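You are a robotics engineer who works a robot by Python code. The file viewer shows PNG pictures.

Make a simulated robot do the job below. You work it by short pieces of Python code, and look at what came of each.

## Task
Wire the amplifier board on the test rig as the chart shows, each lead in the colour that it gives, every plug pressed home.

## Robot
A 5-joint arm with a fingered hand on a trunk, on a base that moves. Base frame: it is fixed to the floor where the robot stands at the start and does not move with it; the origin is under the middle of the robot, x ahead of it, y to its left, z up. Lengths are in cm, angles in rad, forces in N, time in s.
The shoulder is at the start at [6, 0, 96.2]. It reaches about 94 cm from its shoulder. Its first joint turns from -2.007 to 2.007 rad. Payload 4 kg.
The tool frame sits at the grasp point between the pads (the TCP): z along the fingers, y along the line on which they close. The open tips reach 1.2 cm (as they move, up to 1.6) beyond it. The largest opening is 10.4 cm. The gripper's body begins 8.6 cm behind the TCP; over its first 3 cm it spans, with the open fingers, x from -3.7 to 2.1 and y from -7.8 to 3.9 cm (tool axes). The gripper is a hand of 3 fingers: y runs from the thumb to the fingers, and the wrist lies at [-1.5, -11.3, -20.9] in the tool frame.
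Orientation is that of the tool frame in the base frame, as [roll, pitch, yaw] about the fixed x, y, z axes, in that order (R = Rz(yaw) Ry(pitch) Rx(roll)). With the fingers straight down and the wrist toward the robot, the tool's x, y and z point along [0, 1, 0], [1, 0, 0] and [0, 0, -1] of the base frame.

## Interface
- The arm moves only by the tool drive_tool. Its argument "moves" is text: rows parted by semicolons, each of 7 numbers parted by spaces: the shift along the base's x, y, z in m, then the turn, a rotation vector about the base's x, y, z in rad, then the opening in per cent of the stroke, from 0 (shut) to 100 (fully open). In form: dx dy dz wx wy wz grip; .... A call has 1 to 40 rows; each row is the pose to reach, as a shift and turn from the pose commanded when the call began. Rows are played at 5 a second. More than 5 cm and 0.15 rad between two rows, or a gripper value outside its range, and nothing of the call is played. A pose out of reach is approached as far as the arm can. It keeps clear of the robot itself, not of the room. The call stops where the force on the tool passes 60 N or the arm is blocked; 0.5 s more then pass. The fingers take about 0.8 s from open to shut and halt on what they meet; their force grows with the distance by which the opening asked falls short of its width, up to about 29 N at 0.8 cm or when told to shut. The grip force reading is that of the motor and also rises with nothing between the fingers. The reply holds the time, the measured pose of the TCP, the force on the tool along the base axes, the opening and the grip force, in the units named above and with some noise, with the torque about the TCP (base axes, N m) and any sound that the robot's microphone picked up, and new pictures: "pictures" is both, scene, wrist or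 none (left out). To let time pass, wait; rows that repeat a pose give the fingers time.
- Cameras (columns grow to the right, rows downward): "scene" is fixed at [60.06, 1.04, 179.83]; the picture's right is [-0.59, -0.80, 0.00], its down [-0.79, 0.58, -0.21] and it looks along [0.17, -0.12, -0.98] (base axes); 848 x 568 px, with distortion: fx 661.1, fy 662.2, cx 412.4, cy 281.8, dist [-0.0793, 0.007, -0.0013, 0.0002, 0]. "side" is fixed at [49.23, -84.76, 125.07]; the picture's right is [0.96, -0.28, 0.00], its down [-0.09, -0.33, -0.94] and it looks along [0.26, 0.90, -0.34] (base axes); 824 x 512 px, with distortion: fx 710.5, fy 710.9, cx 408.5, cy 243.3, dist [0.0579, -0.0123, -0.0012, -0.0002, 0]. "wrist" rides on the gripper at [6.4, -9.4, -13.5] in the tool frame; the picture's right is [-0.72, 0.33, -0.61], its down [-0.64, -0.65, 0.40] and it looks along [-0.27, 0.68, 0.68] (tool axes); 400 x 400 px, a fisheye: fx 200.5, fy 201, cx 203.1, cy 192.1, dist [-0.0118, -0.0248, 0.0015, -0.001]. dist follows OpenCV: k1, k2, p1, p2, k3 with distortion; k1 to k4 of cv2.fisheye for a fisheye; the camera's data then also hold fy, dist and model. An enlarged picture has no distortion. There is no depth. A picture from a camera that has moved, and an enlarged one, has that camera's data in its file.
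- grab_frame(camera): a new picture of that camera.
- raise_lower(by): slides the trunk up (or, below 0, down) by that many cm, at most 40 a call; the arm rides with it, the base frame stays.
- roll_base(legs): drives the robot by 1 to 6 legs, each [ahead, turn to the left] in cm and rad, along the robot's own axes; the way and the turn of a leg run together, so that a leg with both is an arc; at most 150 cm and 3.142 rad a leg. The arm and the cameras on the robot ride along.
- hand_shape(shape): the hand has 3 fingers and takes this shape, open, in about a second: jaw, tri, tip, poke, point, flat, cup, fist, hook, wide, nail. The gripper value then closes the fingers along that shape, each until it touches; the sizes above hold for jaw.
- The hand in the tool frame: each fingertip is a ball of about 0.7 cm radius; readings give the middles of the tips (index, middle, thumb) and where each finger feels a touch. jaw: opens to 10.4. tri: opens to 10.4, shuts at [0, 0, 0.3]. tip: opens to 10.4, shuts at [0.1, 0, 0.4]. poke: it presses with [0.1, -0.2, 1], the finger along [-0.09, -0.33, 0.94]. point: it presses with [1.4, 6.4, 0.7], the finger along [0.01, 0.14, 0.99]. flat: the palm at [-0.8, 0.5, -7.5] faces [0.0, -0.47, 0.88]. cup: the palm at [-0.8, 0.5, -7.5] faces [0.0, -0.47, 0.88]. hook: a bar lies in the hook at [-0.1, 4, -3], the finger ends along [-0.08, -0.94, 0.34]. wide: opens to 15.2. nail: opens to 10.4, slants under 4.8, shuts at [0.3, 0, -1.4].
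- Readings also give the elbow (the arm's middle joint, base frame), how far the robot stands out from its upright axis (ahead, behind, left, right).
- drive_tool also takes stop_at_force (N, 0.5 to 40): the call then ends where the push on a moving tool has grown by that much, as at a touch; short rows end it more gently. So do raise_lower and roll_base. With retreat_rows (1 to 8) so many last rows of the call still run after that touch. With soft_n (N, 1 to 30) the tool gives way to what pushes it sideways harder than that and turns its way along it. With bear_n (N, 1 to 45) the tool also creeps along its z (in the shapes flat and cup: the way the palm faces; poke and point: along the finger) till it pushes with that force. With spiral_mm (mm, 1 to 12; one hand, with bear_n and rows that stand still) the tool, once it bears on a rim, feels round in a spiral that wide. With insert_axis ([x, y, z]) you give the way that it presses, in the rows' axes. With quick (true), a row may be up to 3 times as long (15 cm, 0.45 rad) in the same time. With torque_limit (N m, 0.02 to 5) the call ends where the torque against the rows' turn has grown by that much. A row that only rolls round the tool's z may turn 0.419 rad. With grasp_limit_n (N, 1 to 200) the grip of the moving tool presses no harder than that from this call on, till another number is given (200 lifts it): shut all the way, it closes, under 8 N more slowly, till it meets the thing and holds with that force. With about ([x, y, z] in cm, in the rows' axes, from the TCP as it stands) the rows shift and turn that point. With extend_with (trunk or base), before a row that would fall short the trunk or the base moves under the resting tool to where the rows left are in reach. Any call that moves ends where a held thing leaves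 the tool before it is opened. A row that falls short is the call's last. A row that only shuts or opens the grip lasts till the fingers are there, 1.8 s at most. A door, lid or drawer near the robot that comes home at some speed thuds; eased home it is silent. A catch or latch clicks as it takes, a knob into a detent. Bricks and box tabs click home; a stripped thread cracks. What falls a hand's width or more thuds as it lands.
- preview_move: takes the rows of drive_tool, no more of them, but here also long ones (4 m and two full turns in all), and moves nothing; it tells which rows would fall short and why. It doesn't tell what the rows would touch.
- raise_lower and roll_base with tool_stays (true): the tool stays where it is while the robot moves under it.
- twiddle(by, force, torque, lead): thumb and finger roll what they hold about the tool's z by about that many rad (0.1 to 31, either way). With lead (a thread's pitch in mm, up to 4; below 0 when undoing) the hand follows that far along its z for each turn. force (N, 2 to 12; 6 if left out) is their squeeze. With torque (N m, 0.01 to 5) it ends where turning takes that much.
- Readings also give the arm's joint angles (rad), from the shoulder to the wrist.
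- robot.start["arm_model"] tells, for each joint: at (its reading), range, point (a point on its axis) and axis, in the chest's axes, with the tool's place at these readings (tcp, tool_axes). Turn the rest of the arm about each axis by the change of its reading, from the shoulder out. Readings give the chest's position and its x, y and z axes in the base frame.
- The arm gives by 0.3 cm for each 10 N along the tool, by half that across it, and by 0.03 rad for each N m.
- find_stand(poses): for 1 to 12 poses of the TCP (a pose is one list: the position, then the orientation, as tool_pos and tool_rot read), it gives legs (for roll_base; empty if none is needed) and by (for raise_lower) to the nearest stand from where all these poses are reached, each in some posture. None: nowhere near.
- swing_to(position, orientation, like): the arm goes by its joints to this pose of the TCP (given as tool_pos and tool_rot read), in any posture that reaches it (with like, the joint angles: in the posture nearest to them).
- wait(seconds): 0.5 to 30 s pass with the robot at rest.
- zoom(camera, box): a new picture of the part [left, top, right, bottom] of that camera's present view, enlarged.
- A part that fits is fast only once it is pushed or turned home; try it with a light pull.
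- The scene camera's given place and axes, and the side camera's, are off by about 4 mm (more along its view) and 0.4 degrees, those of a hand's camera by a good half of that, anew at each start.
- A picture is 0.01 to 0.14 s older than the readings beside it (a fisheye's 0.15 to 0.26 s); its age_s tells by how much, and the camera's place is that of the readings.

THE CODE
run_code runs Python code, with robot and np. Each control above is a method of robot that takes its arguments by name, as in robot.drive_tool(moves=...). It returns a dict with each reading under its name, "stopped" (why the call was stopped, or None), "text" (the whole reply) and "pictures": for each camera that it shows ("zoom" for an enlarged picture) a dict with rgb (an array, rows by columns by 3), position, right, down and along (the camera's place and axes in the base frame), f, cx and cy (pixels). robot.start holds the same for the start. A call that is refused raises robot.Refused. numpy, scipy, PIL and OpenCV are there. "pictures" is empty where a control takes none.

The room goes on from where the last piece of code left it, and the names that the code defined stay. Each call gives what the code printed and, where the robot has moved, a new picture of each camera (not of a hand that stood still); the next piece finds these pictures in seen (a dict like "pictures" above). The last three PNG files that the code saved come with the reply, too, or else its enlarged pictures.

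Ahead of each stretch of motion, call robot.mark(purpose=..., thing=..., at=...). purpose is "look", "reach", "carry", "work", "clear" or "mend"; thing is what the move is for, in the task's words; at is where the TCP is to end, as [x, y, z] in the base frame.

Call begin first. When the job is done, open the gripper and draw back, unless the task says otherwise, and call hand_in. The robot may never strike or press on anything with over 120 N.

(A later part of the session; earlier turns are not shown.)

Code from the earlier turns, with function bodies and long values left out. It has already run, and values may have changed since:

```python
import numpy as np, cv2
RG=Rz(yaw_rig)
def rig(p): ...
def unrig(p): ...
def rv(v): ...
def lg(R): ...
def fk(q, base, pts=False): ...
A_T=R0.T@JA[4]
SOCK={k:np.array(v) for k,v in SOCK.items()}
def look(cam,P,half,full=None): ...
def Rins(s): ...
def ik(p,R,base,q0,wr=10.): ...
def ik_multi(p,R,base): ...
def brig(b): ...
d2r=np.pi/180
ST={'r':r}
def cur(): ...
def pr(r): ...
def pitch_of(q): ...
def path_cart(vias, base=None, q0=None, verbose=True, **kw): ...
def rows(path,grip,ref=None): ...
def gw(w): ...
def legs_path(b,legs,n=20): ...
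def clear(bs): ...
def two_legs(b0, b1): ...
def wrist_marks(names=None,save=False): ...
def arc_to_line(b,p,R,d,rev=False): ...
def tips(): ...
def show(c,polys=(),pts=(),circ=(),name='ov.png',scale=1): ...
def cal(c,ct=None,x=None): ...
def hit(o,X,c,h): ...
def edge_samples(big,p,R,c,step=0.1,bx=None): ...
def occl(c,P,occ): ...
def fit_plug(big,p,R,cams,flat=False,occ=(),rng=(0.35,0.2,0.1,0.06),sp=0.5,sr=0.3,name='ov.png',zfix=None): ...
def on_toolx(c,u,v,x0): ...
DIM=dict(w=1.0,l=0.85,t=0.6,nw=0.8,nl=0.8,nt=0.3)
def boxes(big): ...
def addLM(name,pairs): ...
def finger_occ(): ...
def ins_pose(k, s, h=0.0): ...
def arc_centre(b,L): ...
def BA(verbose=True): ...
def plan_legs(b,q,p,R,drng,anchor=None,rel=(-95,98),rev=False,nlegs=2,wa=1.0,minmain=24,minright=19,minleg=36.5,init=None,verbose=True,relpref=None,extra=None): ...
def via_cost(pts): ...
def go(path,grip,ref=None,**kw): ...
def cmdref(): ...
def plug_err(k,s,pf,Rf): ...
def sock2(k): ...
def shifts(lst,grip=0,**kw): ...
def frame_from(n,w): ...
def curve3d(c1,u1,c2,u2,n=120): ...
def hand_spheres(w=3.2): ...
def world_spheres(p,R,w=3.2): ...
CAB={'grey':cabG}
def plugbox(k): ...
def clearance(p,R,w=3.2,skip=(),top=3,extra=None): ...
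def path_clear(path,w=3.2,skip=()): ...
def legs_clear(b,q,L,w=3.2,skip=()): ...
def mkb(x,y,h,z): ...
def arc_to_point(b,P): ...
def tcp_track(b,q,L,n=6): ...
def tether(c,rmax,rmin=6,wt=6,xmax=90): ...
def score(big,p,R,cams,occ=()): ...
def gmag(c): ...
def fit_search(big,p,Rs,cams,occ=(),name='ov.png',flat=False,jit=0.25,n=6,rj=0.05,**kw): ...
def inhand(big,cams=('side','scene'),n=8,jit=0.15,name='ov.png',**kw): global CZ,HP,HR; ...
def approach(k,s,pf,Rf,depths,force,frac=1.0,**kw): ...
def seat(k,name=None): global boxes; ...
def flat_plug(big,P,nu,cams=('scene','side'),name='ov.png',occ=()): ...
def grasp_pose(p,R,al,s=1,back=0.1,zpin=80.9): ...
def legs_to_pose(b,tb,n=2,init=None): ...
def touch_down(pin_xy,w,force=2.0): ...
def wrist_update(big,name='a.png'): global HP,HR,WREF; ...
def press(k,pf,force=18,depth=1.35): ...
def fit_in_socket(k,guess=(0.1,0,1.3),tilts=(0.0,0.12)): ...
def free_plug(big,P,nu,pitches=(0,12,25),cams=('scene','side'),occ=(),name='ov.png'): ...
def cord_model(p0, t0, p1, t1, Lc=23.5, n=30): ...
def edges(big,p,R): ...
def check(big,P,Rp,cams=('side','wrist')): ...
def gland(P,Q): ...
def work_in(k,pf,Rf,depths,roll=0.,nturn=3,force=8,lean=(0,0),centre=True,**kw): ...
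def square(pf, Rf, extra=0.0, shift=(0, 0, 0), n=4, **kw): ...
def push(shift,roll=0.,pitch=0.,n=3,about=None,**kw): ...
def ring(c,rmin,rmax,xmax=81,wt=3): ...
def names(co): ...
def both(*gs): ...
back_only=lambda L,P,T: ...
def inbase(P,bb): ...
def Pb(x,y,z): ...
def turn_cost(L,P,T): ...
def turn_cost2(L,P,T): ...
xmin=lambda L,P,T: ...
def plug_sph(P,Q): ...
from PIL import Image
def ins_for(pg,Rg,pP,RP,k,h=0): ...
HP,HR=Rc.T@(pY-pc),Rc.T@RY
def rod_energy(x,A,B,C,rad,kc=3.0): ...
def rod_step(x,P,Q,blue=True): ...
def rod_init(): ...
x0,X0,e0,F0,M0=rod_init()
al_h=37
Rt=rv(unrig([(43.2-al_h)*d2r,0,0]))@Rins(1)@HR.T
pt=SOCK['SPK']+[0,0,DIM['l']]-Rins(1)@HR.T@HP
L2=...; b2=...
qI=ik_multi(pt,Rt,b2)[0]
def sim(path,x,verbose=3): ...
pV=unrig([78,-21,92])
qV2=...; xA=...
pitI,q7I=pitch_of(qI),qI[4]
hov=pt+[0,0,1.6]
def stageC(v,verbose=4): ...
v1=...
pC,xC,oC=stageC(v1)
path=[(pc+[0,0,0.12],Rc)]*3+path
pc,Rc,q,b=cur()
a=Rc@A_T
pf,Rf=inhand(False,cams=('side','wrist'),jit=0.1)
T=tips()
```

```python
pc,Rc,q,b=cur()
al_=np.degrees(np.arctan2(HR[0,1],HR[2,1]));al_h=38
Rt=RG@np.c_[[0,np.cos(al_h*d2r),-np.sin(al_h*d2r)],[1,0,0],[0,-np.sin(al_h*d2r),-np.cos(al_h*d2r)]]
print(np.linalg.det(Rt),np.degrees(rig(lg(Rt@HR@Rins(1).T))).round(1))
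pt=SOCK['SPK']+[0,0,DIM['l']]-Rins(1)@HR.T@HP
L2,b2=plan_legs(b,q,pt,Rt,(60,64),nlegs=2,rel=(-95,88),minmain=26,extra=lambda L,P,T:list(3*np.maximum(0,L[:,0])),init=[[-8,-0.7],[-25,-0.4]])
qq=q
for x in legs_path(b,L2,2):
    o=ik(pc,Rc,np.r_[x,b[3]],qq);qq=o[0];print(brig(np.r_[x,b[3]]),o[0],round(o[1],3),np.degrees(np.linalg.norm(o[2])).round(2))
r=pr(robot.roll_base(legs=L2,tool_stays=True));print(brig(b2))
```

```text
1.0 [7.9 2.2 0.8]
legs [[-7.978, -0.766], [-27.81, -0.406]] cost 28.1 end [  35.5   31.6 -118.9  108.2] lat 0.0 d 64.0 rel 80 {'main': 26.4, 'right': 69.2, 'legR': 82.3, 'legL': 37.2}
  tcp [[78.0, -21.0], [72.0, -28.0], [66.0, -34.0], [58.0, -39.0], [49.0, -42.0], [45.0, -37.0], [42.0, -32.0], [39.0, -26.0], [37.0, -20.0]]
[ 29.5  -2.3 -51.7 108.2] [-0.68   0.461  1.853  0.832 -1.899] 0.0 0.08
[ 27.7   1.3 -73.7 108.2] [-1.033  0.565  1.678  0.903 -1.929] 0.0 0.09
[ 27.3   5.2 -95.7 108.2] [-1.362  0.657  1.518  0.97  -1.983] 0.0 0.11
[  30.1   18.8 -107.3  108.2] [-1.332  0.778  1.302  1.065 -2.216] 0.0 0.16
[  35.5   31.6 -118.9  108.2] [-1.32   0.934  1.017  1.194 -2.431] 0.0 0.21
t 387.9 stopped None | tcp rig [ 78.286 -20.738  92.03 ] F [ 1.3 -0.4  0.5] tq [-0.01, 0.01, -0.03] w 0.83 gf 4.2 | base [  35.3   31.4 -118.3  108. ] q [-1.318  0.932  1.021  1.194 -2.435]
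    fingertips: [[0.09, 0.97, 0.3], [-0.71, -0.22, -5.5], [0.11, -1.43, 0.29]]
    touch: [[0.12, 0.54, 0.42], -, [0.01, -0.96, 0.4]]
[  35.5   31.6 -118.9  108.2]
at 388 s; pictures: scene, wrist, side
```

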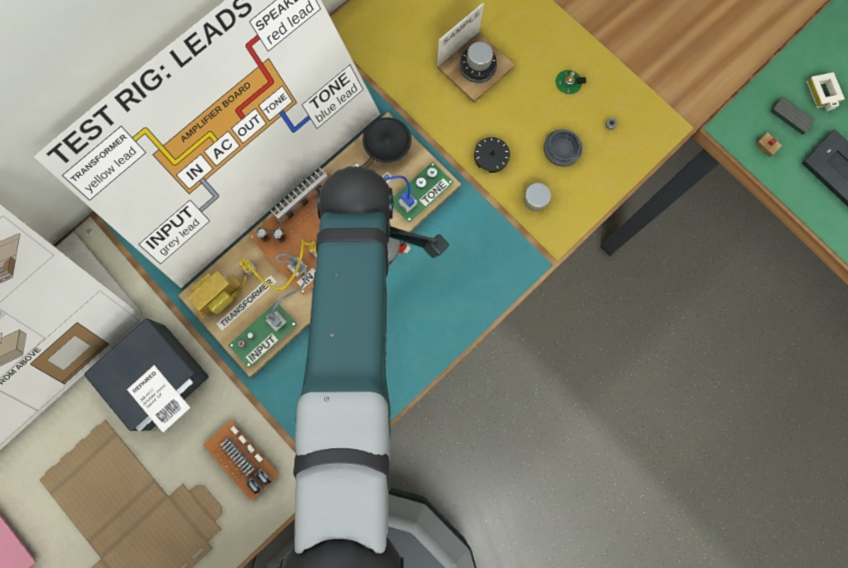

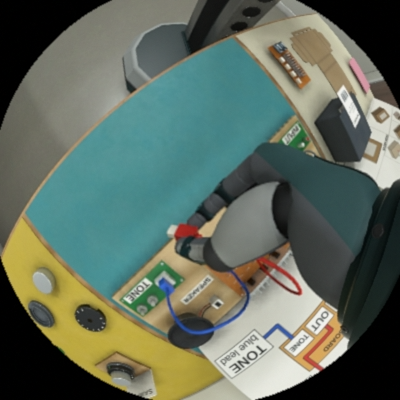

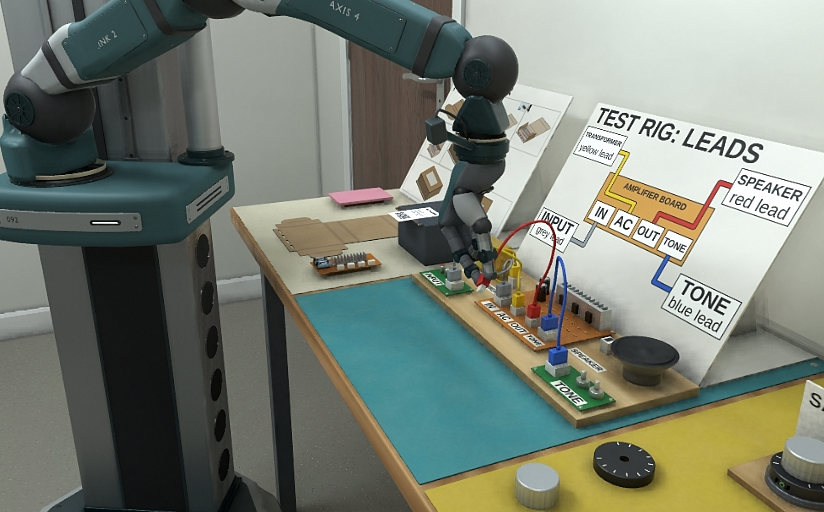

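```python
pc,Rc,q,b=cur()
pf,Rf=inhand(False,cams=('side','wrist'),jit=0.1)
T=tips();print('index',Rf.T@(T[0]-pf),'thumb',Rf.T@(T[2]-pf),'alpha',np.degrees(np.arctan2(HR[0,1],HR[2,1])).round(1),'w in tool',HR[:,0])
o=ik_multi(pt,Rt,b);qI=o[0];print(qI,o[1],np.degrees(rig(o[2])))
pitI,q7I=pitch_of(qI),qI[4]
Rt2=fk(qI,b)[1];nose=HP+HR[:,1]*(DIM['l']+DIM['nl'])
hov=SOCK['SPK']+[0,0,1.0]-Rt2@nose;print('hover',rig(hov))
v1=[(unrig([82.5,-20,97]),2.85,-2.1),(unrig([88,-20.5,97.7]),2.6,-1.8),(unrig([92.5,-23.5,94.5]),2.42,-1.45),(unrig([93.6,-25.8,89.5]),2.3,-1.05),(hov,pitI,q7I)]
pC=path_cart(v1,vmax=0.6,wmax=0.03,ease=False);x,oC=sim(pC,xA,6)
ims=[]
for cam in ('side','wrist'):
    c=cal(look(cam,unrig([87,-23,90]),90));im=show(c,polys=list(zip(CAB['blue'][:-1],CAB['blue'][1:])),pts=[P+Q@nose for P,Q in pC[::2]],name=None);ims.append(cv2.resize(im,(int(im.shape[1]*500/im.shape[0]),500)))
Image.fromarray(np.hstack(ims)).save('chk.png')
```

```text
score 6.61 centre [ 77.958 -21.551  91.696] w [-0.107  0.778 -0.619] n [-0.624 -0.537 -0.568] u [-0.774  0.325  0.543] nu -139.3 {'n': 131, 'inl': 0.96}
hp [ 0.419 -0.414  0.73 ] was [ 0.192 -0.081  0.918] rot (plug axes) [-3.   1.2 -0.7]
index [ 1.369 -0.575  0.062] thumb [-1.03  -0.505  0.065] alpha 42.9 w in tool [0.013 1.    0.025]
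[-1.382  1.147  1.013  0.092 -0.913] 8.278015058089808e-05 [ 0.064 -0.052  0.095]
hover [ 93.931 -26.421  86.423]
0 [ 78.5 -20.6  92.6] nose az -139 down 35 E 0.88 F 0.041 M [-0.07 -0.   -0.07] blue 3.9 [(7.1, 'cord blue', 21), (7.1, 'cord yellow', 18)]
6 [ 80.2 -20.1  95.3] nose az -141 down 37 E 0.87 F 0.038 M [-0.02  0.   -0.03] blue 3.9 [(6.0, 'cord yellow', 17), (6.1, 'cord blue', 20)]
12 [ 82.3 -20.   96.9] nose az -143 down 40 E 0.89 F 0.035 M [0.01 0.   0.01] blue 3.9 [(5.2, 'cord blue', 0), (5.2, 'cord yellow', 16)]
18 [ 84.8 -20.2  97.4] nose az -143 down 44 E 0.93 F 0.035 M [ 0.   -0.    0.05] blue 3.9 [(3.6, 'cord blue', 56), (4.4, 'cord yellow', 6)]
24 [ 87.7 -20.5  97.7] nose az -144 down 50 E 0.97 F 0.032 M [-0.04  0.    0.1 ] blue 3.9 [(2.2, 'cord blue', 56), (5.3, 'cord yellow', 7)]
30 [ 90.2 -21.4  96.9] nose az -146 down 56 E 1.02 F 0.03 M [-0.    0.    0.15] blue 3.9 [(2.0, 'cord blue', 53), (7.0, 'cord yellow', 8)]
36 [ 92.2 -23.1  95.1] nose az -150 down 63 E 1.07 F 0.035 M [ 0.05 -0.    0.22] blue 3.9 [(3.0, 'cord blue', 53), (8.4, 'cord yellow', 9)]
42 [ 92.9 -24.2  93.3] nose az -157 down 70 E 1.12 F 0.038 M [0.08 0.   0.27] blue 3.9 [(2.8, 'cord blue', 24), (6.9, 'sink', 56)]
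48 [ 93.3 -25.2  91.3] nose az -170 down 77 E 1.17 F 0.042 M [ 0.1  -0.    0.32] blue 3.9 [(1.9, 'cord blue', 26), (5.3, 'sink', 56)]
54 [ 93.7 -26.   88.7] nose az 156 down 83 E 1.21 F 0.062 M [ 0.09 -0.    0.38] blue 3.9 [(1.0, 'cord blue', 27), (2.7, 'cord yellow', 50)]
58 [ 93.9 -26.4  86.4] nose az 107 down 85 E 1.24 F 0.066 M [ 0.09 -0.    0.39] blue 3.9 [(0.3, 'cord blue', 29), (0.8, 'sSPK', 56)]
at 388 s; pictures: ov.png, chk.png
```

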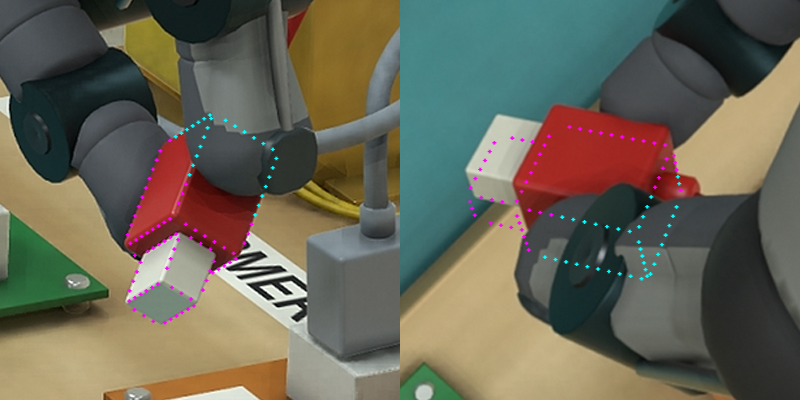

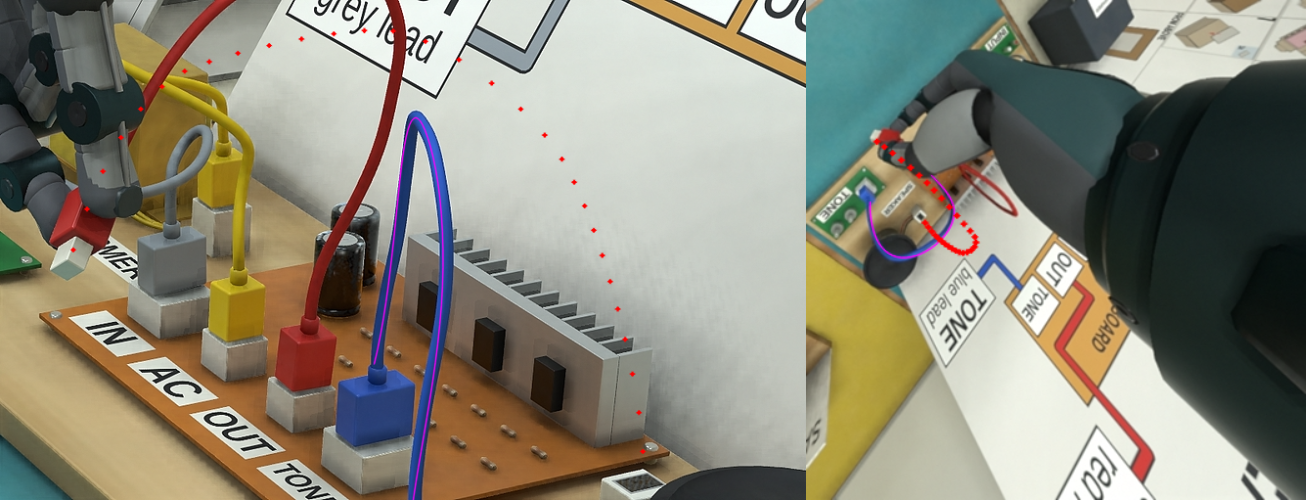

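```python
hov=SOCK['SPK']+[0,0,1.1]-Rt2@nose
v1[-1]=(hov,pitI,q7I)
path=path_cart(v1,vmax=2.0,wmax=0.09);print(len(path))
path+= [path[-1]]
r=go(path,0,grasp_limit_n=10)
pf,Rf=inhand(False,cams=('side','scene'),jit=0.15);plug_err('SPK',1,pf,Rf)
T=tips();print('index',Rf.T@(T[0]-pf),'thumb',Rf.T@(T[2]-pf),'alpha',np.degrees(np.arctan2(HR[0,1],HR[2,1])).round(1),'w in tool',HR[:,0])
```

```text
22
t 392.9 stopped None | tcp rig [ 93.734 -26.374  86.47 ] F [-0.2  0.5 -0.4] tq [0.01, 0.01, 0.0] w 0.73 gf 4.1 | base [  35.3   31.5 -118.2  108. ] q [-1.377  1.129  0.991  0.129 -0.916]
    fingertips: [[0.09, 0.97, 0.3], [-0.71, -0.22, -5.5], [0.01, -1.54, 0.33]]
    touch: [[0.08, 0.43, 0.32], -, [-0.02, -0.85, 0.3]]
    joints allow a turn about the tool's z of: [0.0, 0.0]
score 7.42 centre [ 93.679 -26.731  85.814] w [ 0.999  0.008 -0.032] n [-0.033  0.107 -0.994] u [-0.005  0.994  0.108] nu 107.1 {'n': 156, 'inl': 0.97}
hp [ 0.123 -0.056  0.737] was [ 0.419 -0.414  0.73 ] rot (plug axes) [ 1.4 -0.8  0.5]
nose tip from slot [ 0.149 -0.157  1.228] tilt/yaw [6.2 1.9 0.4]
index [ 1.015 -0.372  0.275] thumb [-1.495 -0.318  0.212] alpha 44.3 w in tool [0.029 0.999 0.021]
at 393 s; pictures: scene, wrist, side, ov.png
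```

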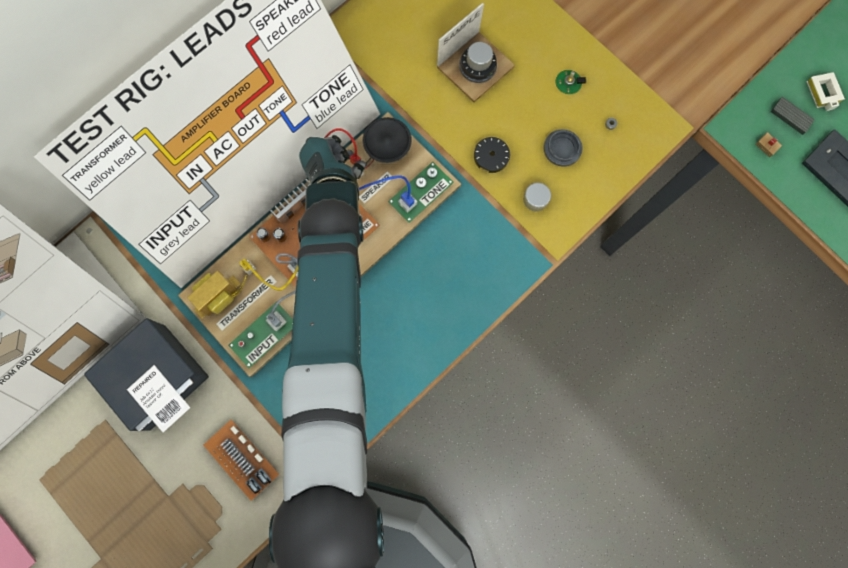

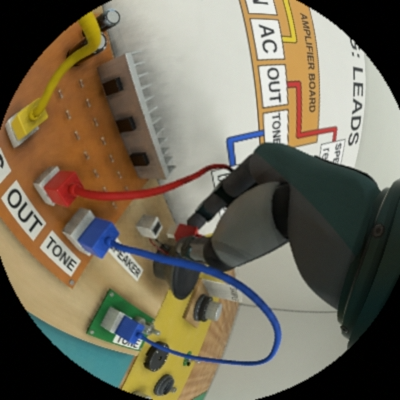

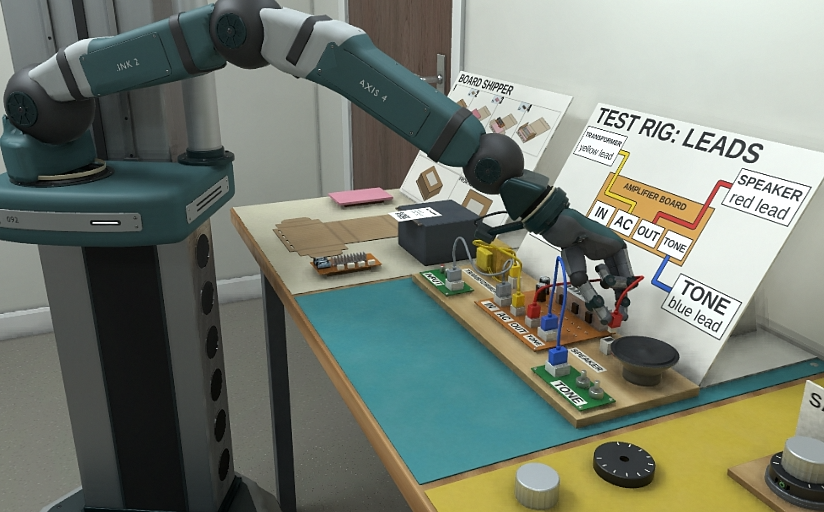

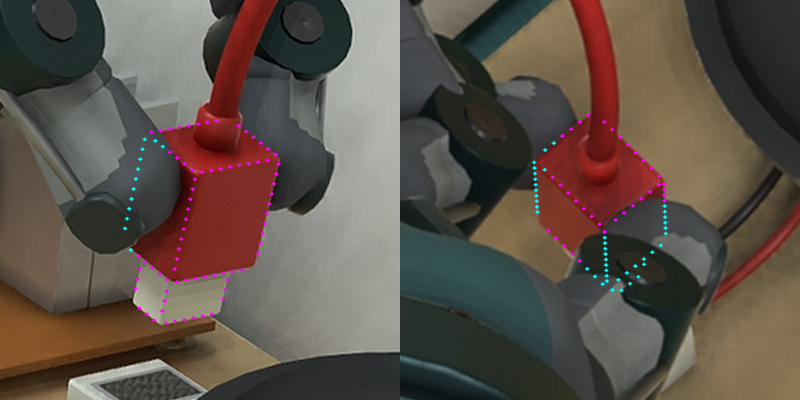

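```python
def slot_edges(k,hw=0.52,ht=0.32):
    P=[SOCK[k]+unrig([a*hw,c*ht,0]) for a,c in ((1,1),(1,-1),(-1,-1),(-1,1))];return list(zip(P,P[1:]+P[:1]))
ims=[]
for cam,h in (('side',25),('wrist',30)):
    c=cal(look(cam,SOCK['SPK']+[0,0,1.0],h));im=show(c,polys=slot_edges('SPK')+edges(False,pf,Rf),name=None);ims.append(cv2.resize(im,(int(im.shape[1]*500/im.shape[0]),500)))
Image.fromarray(np.hstack(ims)).save('chk.png')
```

```text
at 393 s; pictures: chk.png
```

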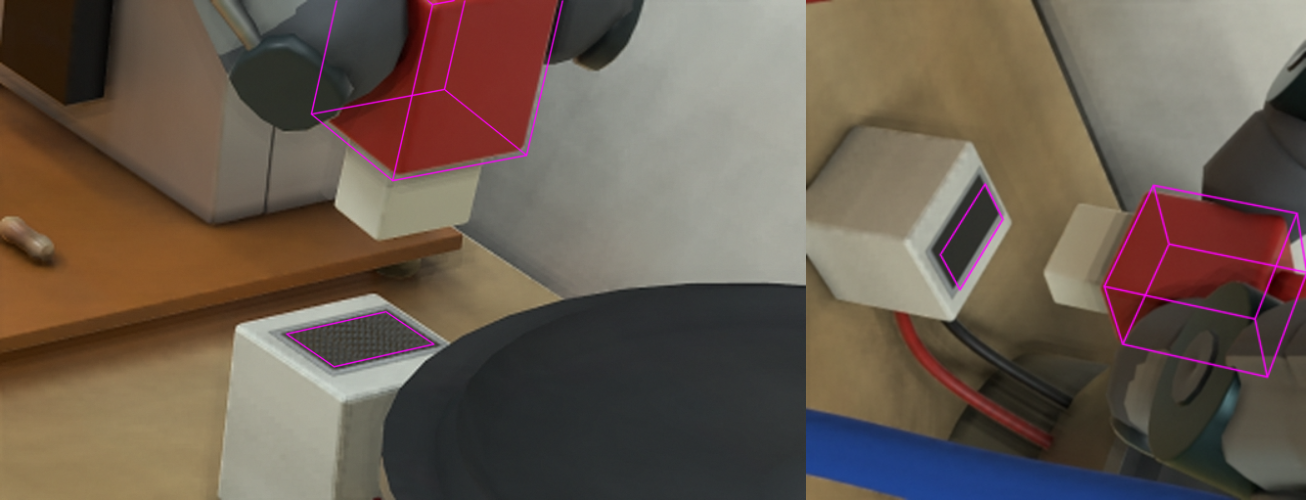

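```python
robot.mark(purpose="work",thing="red lead's plug into socket SPEAKER",at=[float(v) for v in (cur()[0]-[0,0,2.0])])
r=approach('SPK',1,pf,Rf,[0.35,0.7,1.0,1.2,1.35,1.5,1.62],3.5,frac=0.3,grasp_limit_n=11)
pf,Rf=fit_in_socket('SPK',guess=(0,-0.1,1.5),tilts=(-0.03,0.05))
```

```text
turn [-1.5 -0.9  0.5] left [4.7 1.  0.9]
t 394.8 stopped None | tcp rig [ 93.601 -26.226  84.96 ] F [-0.4 -0.5  2.2] tq [0.01, 0.03, 0.0] w 0.71 gf 11.1 | base [  35.3   31.5 -118.2  108. ] q [-1.379  1.138  1.033  0.052 -0.93 ]
    fingertips: [[0.09, 0.97, 0.3], [-0.75, -0.21, -5.79], [-0.02, -1.4, 0.26]]
    touch: [[-0.06, 0.48, 0.41], -, [-0.13, -0.91, 0.35]]
    joints allow a turn about the tool's z of: [0.0, 0.0]
score 6.9 centre [ 93.548 -26.535  84.425] w [ 0.999  0.035 -0.041] n [-0.045  0.115 -0.992] u [-0.03   0.993  0.116] nu 111.6 {'n': 141, 'inl': 0.96}
nose tip from slot [-0.002  0.051 -0.158] tilt/yaw [6.6 2.5 1.9]
index [ 1.023 -0.282  0.196] thumb [-1.35  -0.25   0.191] [ 94.576 -26.337  84.685] [ 92.206 -26.422  84.752]
at 395 s; pictures: scene, wrist, side, ov.png
```

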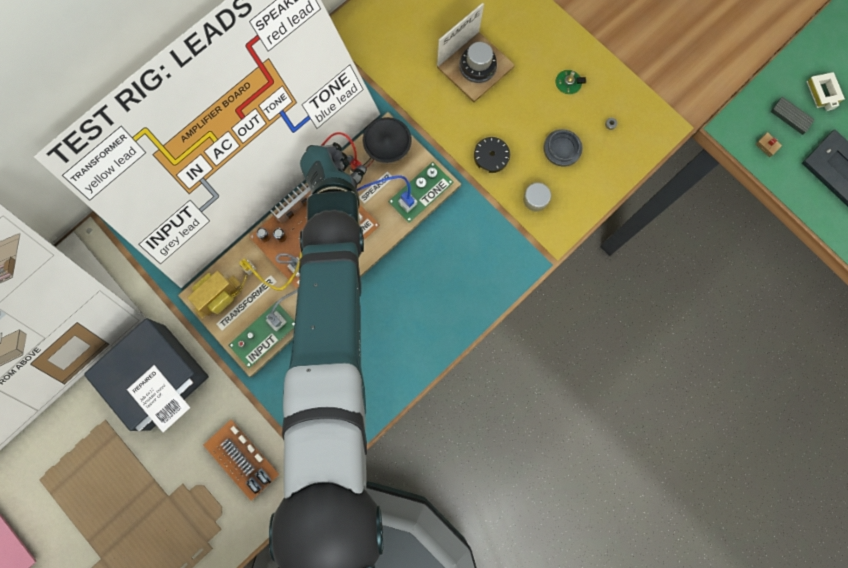

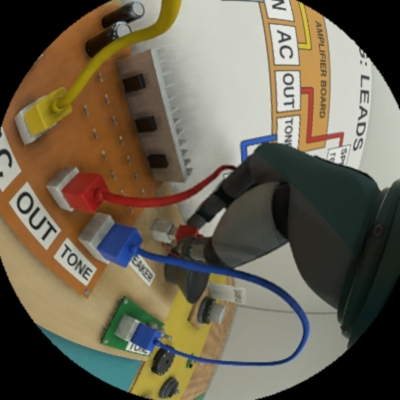

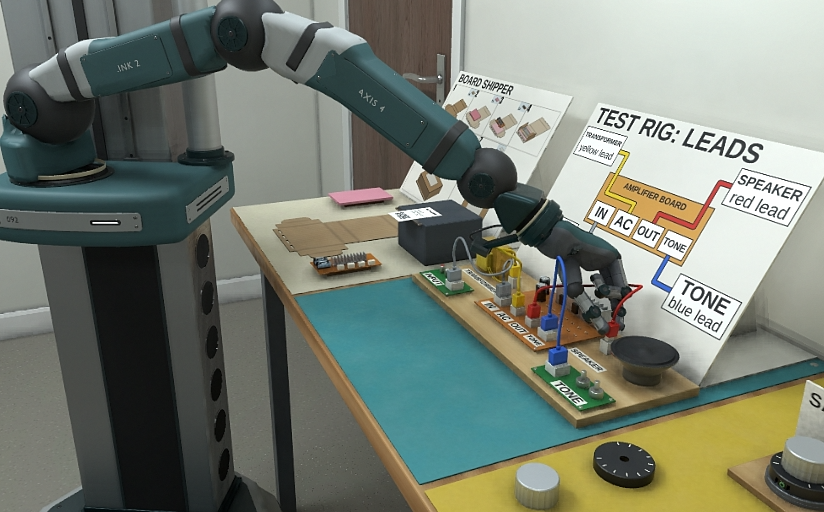

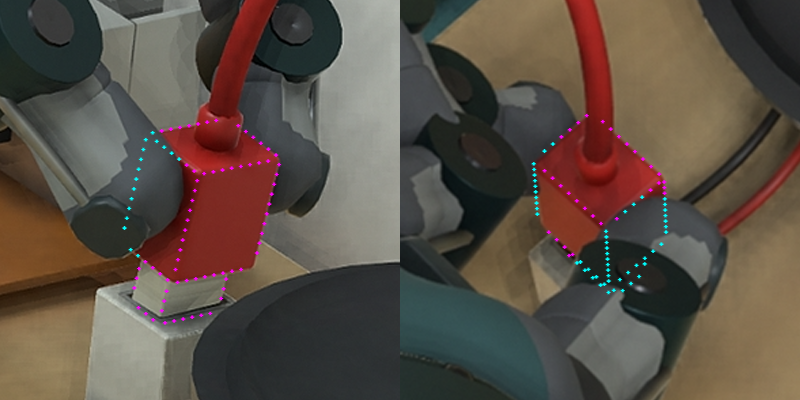

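```python
r=push((-0.05,0.09,-0.45),roll=2.6,pitch=-2.2,n=4,about=pf,grasp_limit_n=11)
pf,Rf=fit_in_socket('SPK',guess=(0,0,1.35),tilts=(-0.03,0.05))
```

```text
t 396.1 stopped None | tcp rig [ 93.567 -26.172  84.96 ] F [ 1.6 -0.2  8.3] tq [-0.03, 0.03, -0.02] w 0.7 gf 10.7 | base [  35.3   31.5 -118.2  108.1] q [-1.379  1.131  1.077 -0.03  -0.885]
    mean force: [0.93, 0.22, 8.06]
    fingertips: [[0.09, 0.97, 0.3], [-0.75, -0.21, -5.79], [-0.3, -1.25, 0.22]]
    touch: [[0.06, 0.55, 0.46], -, [-0.23, -0.78, 0.3]]
    joints allow a turn about the tool's z of: [0.0, 0.0]
score 6.86 centre [ 93.619 -26.466  84.356] w [ 0.991  0.085 -0.108] n [-0.112  0.044 -0.993] u [-0.08   0.995  0.053] nu 158.6 {'n': 121, 'inl': 0.97}
nose tip from slot [-0.04   0.003 -0.228] tilt/yaw [2.8 6.3 4.8]
index [ 0.897 -0.482  0.1  ] thumb [-1.356 -0.386  0.077] [ 94.554 -26.311  84.744] [ 92.313 -26.522  84.89 ]
at 396 s; pictures: scene, wrist, side, ov.png
```

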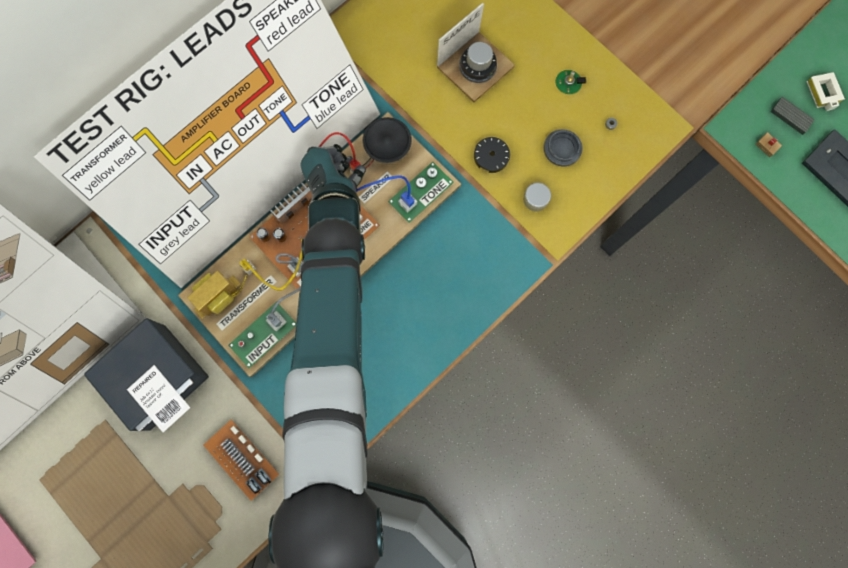

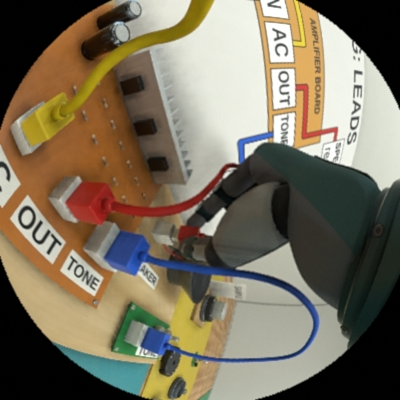

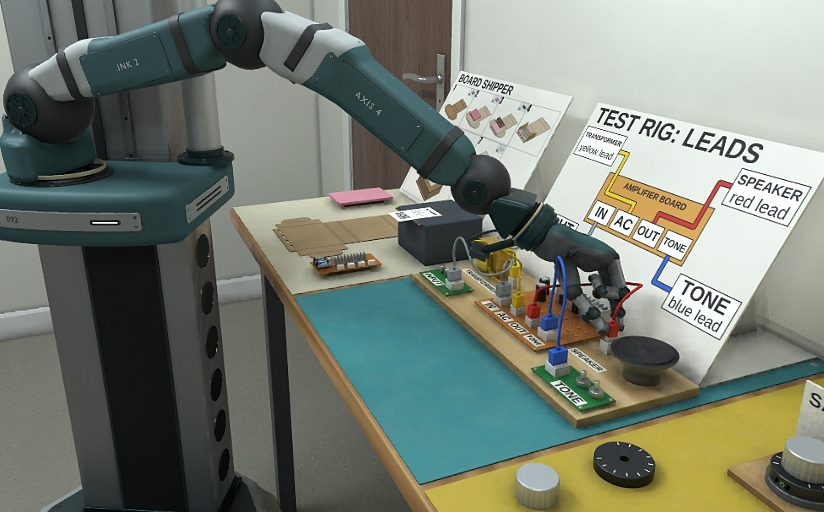

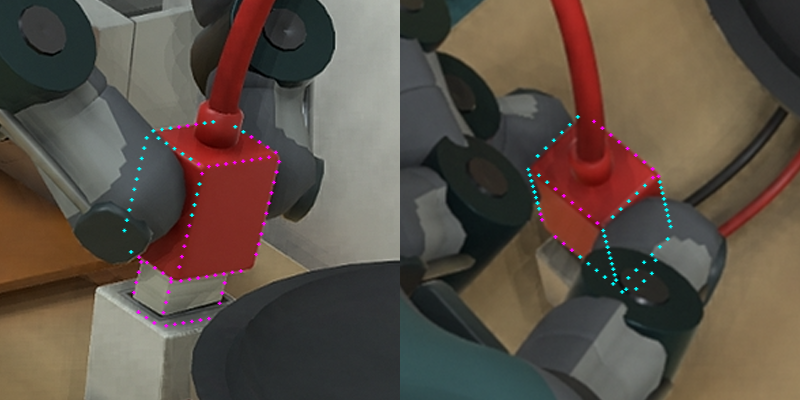

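```python
pc,Rc,q,b=cur();a=Rc@A_T;h=np.cross([0,0,1.],a);h/=np.linalg.norm(h)
tipn=pf+Rf[:,1]*(DIM['l']+DIM['nl'])
ro,pi_=5.0,-3.0
dR=rv(h*pi_*d2r)@rv(a*ro*d2r);print(np.degrees(rig(lg(dR@Rf@Rins(1).T))).round(1))
P_=tipn+dR@(pc-tipn);cl=clearance(P_-[0,0,0.6],dR@Rc,0.8,skip=('sSPK',),top=6);print(rig(P_-pc),cl)
if min(c[0] for c in cl if not c[1].startswith('cord'))>0.6:
    r=push((0,0.07,-0.05),roll=ro,pitch=pi_,n=4,about=tipn,grasp_limit_n=12)
    pf,Rf=fit_in_socket('SPK',guess=(0,0,1.33),tilts=(-0.03,0.05))
```

```text
[4.1 1.2 2.2]
[-0.185 -0.055  0.008] [(-1.2, 'cord blue', 29), (1.8, 'spk', 0), (1.9, 'wood', 20), (2.0, 'pTONE', 25), (2.1, 'cord yellow', 47), (2.1, 'sink', 5)]
t 397.4 stopped None | tcp rig [ 93.375 -26.098  84.84 ] F [0.1 0.7 5.6] tq [0.02, 0.0, 0.02] w 0.58 gf 12.1 | base [  35.3   31.5 -118.2  108.1] q [-1.374  1.121  1.126 -0.117 -0.799]
    mean force: [0.18, 0.28, 5.95]
    fingertips: [[0.09, 0.97, 0.3], [-0.75, -0.21, -5.79], [-0.23, -1.18, 0.33]]
    touch: [[0.06, 0.65, 0.42], -, [-0.19, -0.67, 0.27]]
    joints allow a turn about the tool's z of: [0.0, 0.0]
score 6.87 centre [ 93.517 -26.544  84.335] w [ 1.     0.019 -0.017] n [-0.019  0.108 -0.994] u [-0.017  0.994  0.108] nu 100.0 {'n': 140, 'inl': 0.98}
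nose tip from slot [ 0.01   0.031 -0.252] tilt/yaw [6.2 1.  1.1]
index [ 0.849 -0.351  0.284] thumb [-1.315 -0.165  0.19 ] [ 94.367 -26.283  84.701] [ 92.202 -26.399  84.542]
at 397 s; pictures: scene, wrist, side, ov.png
```

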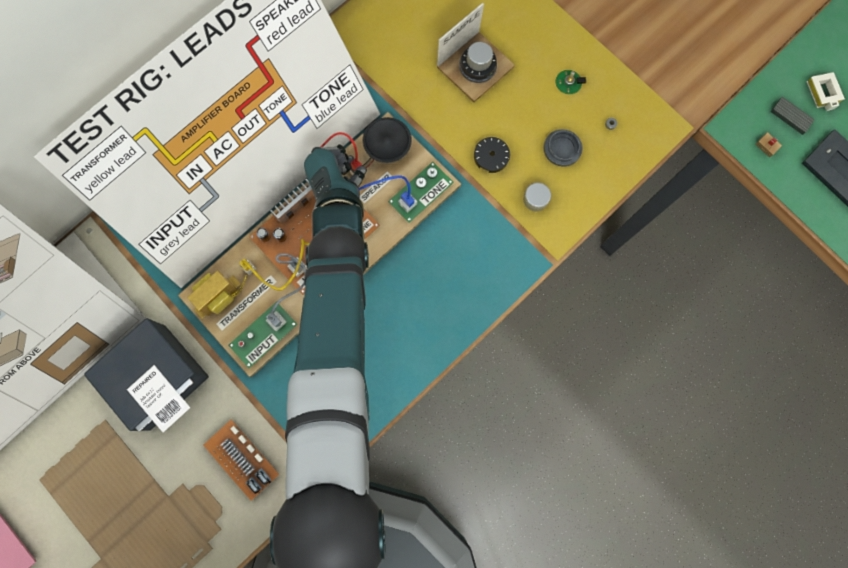

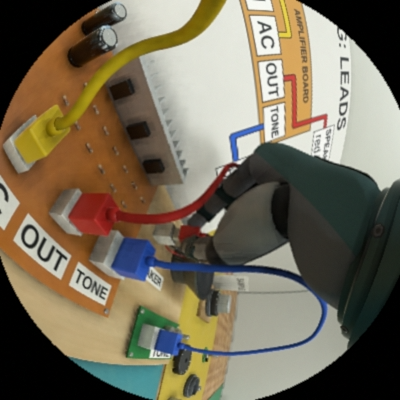

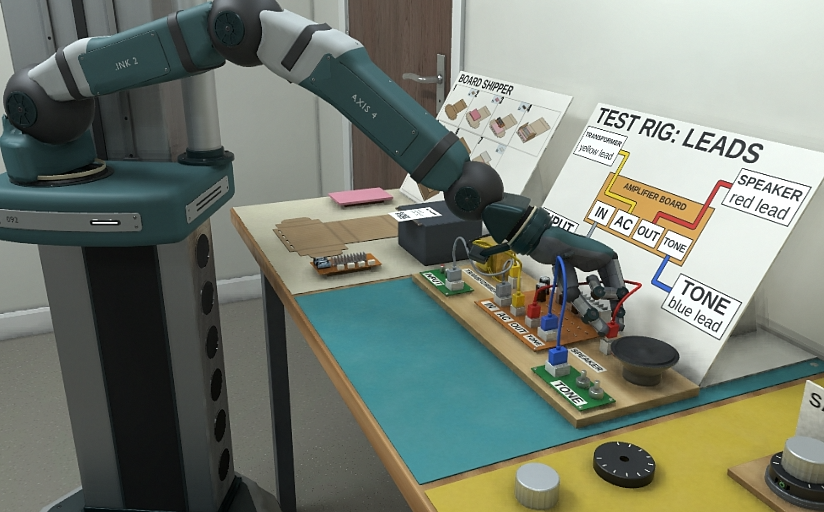

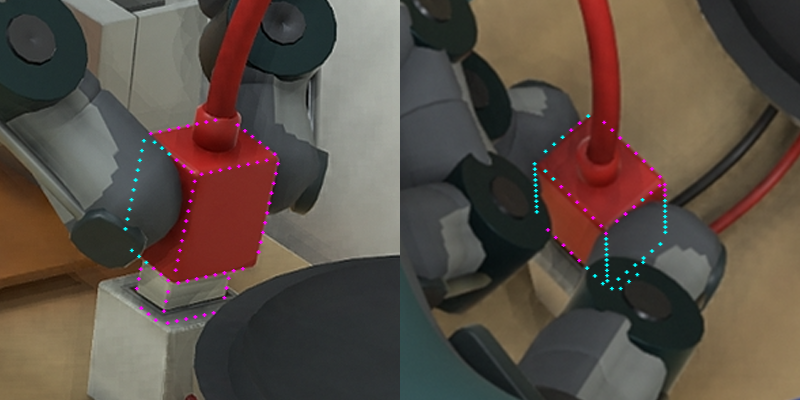

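```python
r=push((0,0.22,-0.22),roll=0.6,pitch=0,n=3,about=pf,grasp_limit_n=13)
pf,Rf=fit_in_socket('SPK',guess=(0,0,1.3),tilts=(-0.03,0.05))
```

```text
t 398.5 stopped None | tcp rig [ 93.435 -25.853  84.55 ] F [0.5 0.6 4.5] tq [-0.04, -0.02, 0.05] w 0.58 gf 13.2 | base [  35.3   31.5 -118.2  108.1] q [-1.375  1.119  1.138 -0.131 -0.787]
    mean force: [0.29, 0.02, 6.2]
    fingertips: [[0.04, 1.12, 0.42], [-0.77, -0.12, -5.92], [-0.45, -1.09, 0.19]]
    touch: [[-0.03, 0.64, 0.43], -, [-0.29, -0.63, 0.28]]
    joints allow a turn about the tool's z of: [0.0, 0.0]
score 6.85 centre [ 93.569 -26.375  84.247] w [ 0.998  0.009 -0.055] n [-0.055  0.006 -0.998] u [-0.009  1.     0.006] nu 174.0 {'n': 134, 'inl': 0.92}
nose tip from slot [ 0.003  0.032 -0.347] tilt/yaw [0.3 3.1 0.5]
index [ 1.002 -0.184  0.198] thumb [-1.273 -0.18   0.149] [ 94.577 -26.168  84.377] [ 92.306 -26.239  84.498]
at 399 s; pictures: scene, wrist, side, ov.png
```

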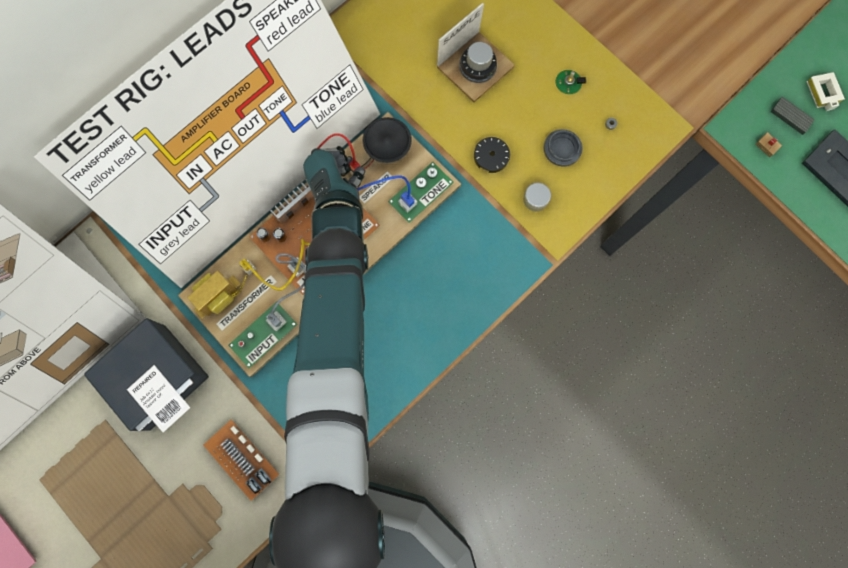

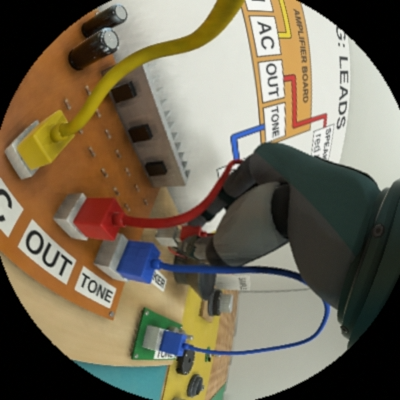

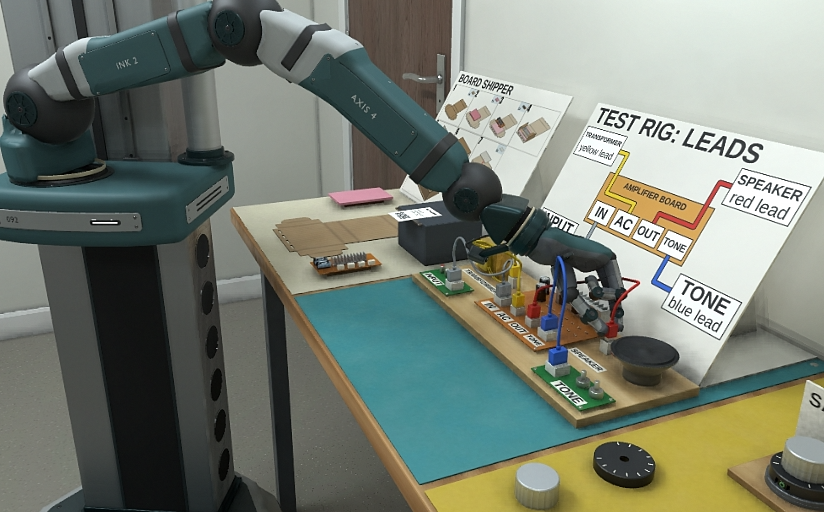

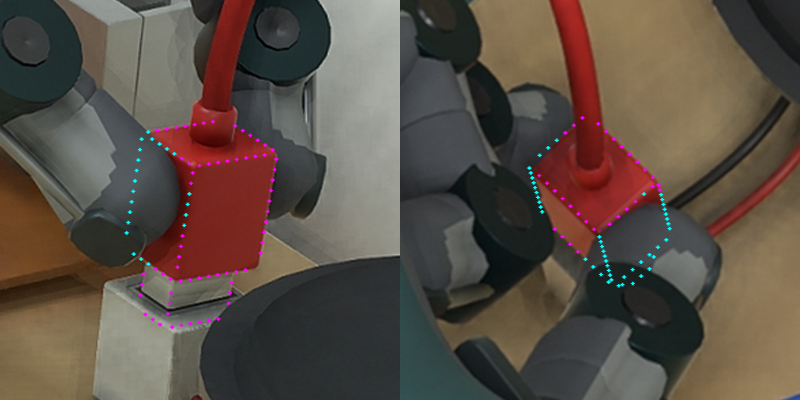

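```python
r=push((-0.06,0.06,-0.9),roll=1.5,pitch=-0.5,n=5,about=pf,grasp_limit_n=16)
pf,Rf=fit_in_socket('SPK',guess=(0,0,0.9),tilts=(-0.03,0.05))
```

```text
t 400.0 stopped None | tcp rig [ 93.381 -25.968  84.13 ] F [ 1.1  0.7 11. ] tq [-0.04, -0.03, 0.0] w 0.58 gf 15.7 | base [  35.3   31.6 -118.2  108.1] q [-1.374  1.131  1.136 -0.152 -0.759]
    mean force: [0.16, 1.52, 10.96]
    fingertips: [[0.04, 1.12, 0.42], [-0.77, -0.12, -5.92], [-0.52, -1.1, 0.22]]
    touch: [[-0.12, 0.74, 0.35], -, [-0.41, -0.6, 0.2]]
    joints allow a turn about the tool's z of: [0.0, 0.0]
    heard: snap
score 6.03 centre [ 93.574 -26.395  83.796] w [ 0.997  0.046 -0.058] n [-0.058  0.013 -0.998] u [-0.045  0.999  0.016] nu 167.3 {'n': 117, 'inl': 0.92}
nose tip from slot [ 0.002  0.024 -0.798] tilt/yaw [0.8 3.3 2.6]
index [ 0.939 -0.242  0.056] thumb [-1.359 -0.184  0.053] [ 94.522 -26.298  83.984] [ 92.227 -26.407  84.059]
at 400 s; pictures: scene, wrist, side, ov.png
```

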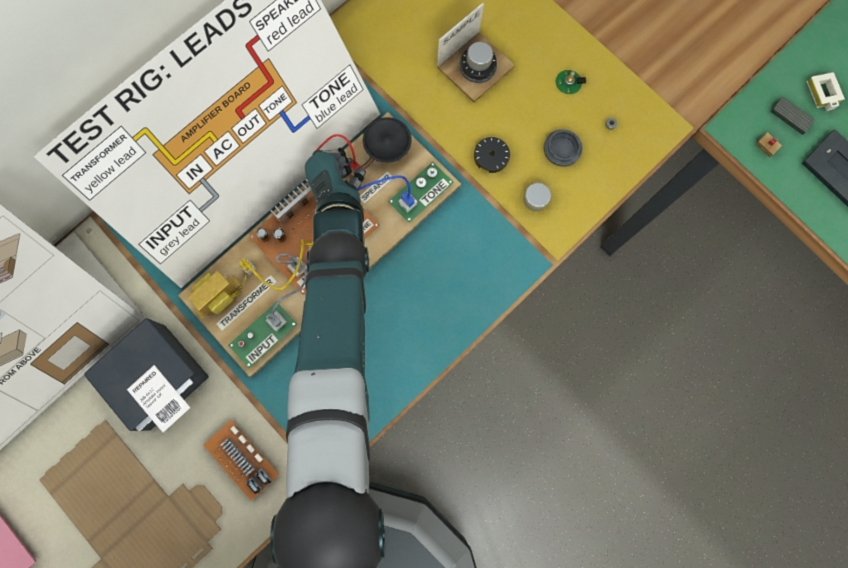

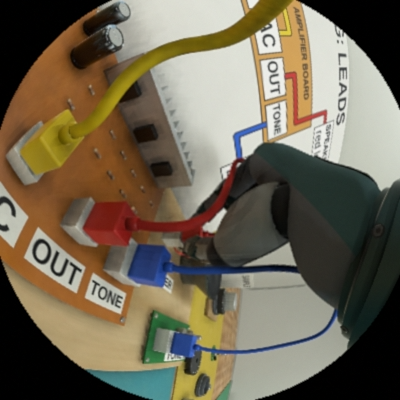

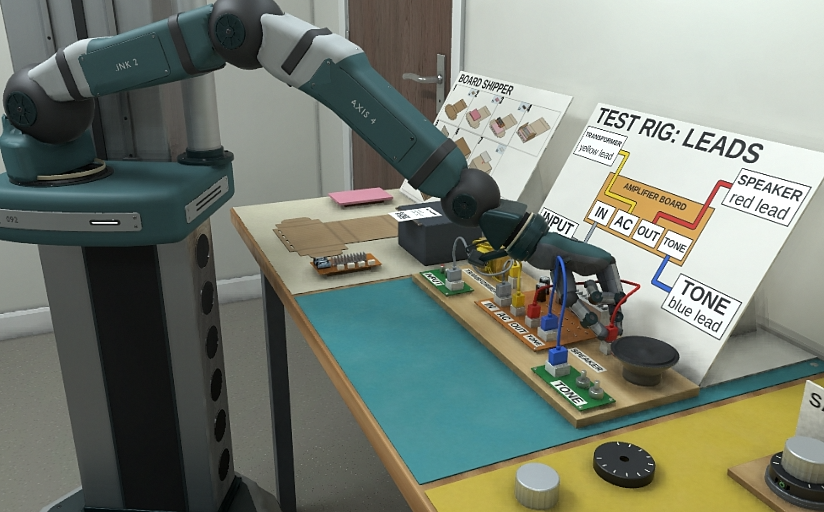

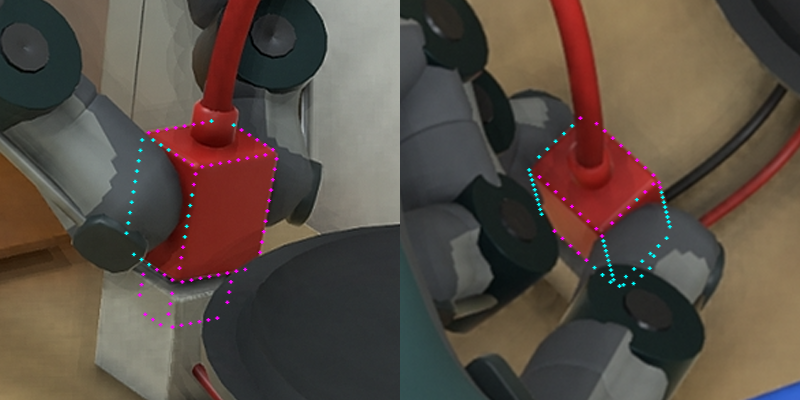

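```python
robot.mark(purpose="work",thing="light pull on the red plug in SPEAKER",at=[float(v) for v in (cur()[0]+[0,0,0.5])])
r=push((-0.04,0.0,1.15),n=4,grasp_limit_n=11)
pf,Rf=fit_in_socket('SPK',guess=(0,0,0.87),tilts=(-0.03,0.04))
```

```text
t 401.5 stopped None | tcp rig [ 93.311 -25.798  84.5  ] F [ 1.6 -1.8 -1. ] tq [-0.02, -0.02, 0.0] w 0.36 gf 11.1 | base [  35.4   31.3 -118.2  108.1] q [-1.374  1.119  1.143 -0.138 -0.759]
    mean force: [0.83, -1.0, -2.42]
    fingertips: [[0.36, 0.96, 0.48], [-0.77, -0.12, -5.92], [-0.34, -1.27, 0.33]]
    touch: [[0.33, 0.59, 0.51], -, [-0.23, -0.86, 0.28]]
    joints allow a turn about the tool's z of: [0.0, 0.0]
score 6.26 centre [ 93.406 -26.38   83.806] w [0.998 0.005 0.067] n [ 0.067  0.011 -0.998] u [-0.006  1.     0.01 ] nu 9.2 {'n': 121, 'inl': 0.99}
nose tip from slot [ 0.041  0.035 -0.787] tilt/yaw [ 0.6 -3.8  0.3]
index [ 0.97  -0.205  0.48 ] thumb [-1.342 -0.496  0.248] [ 94.358 -25.897  84.08 ] [ 92.032 -26.145  84.213]
at 402 s; pictures: scene, wrist, side, ov.png
```

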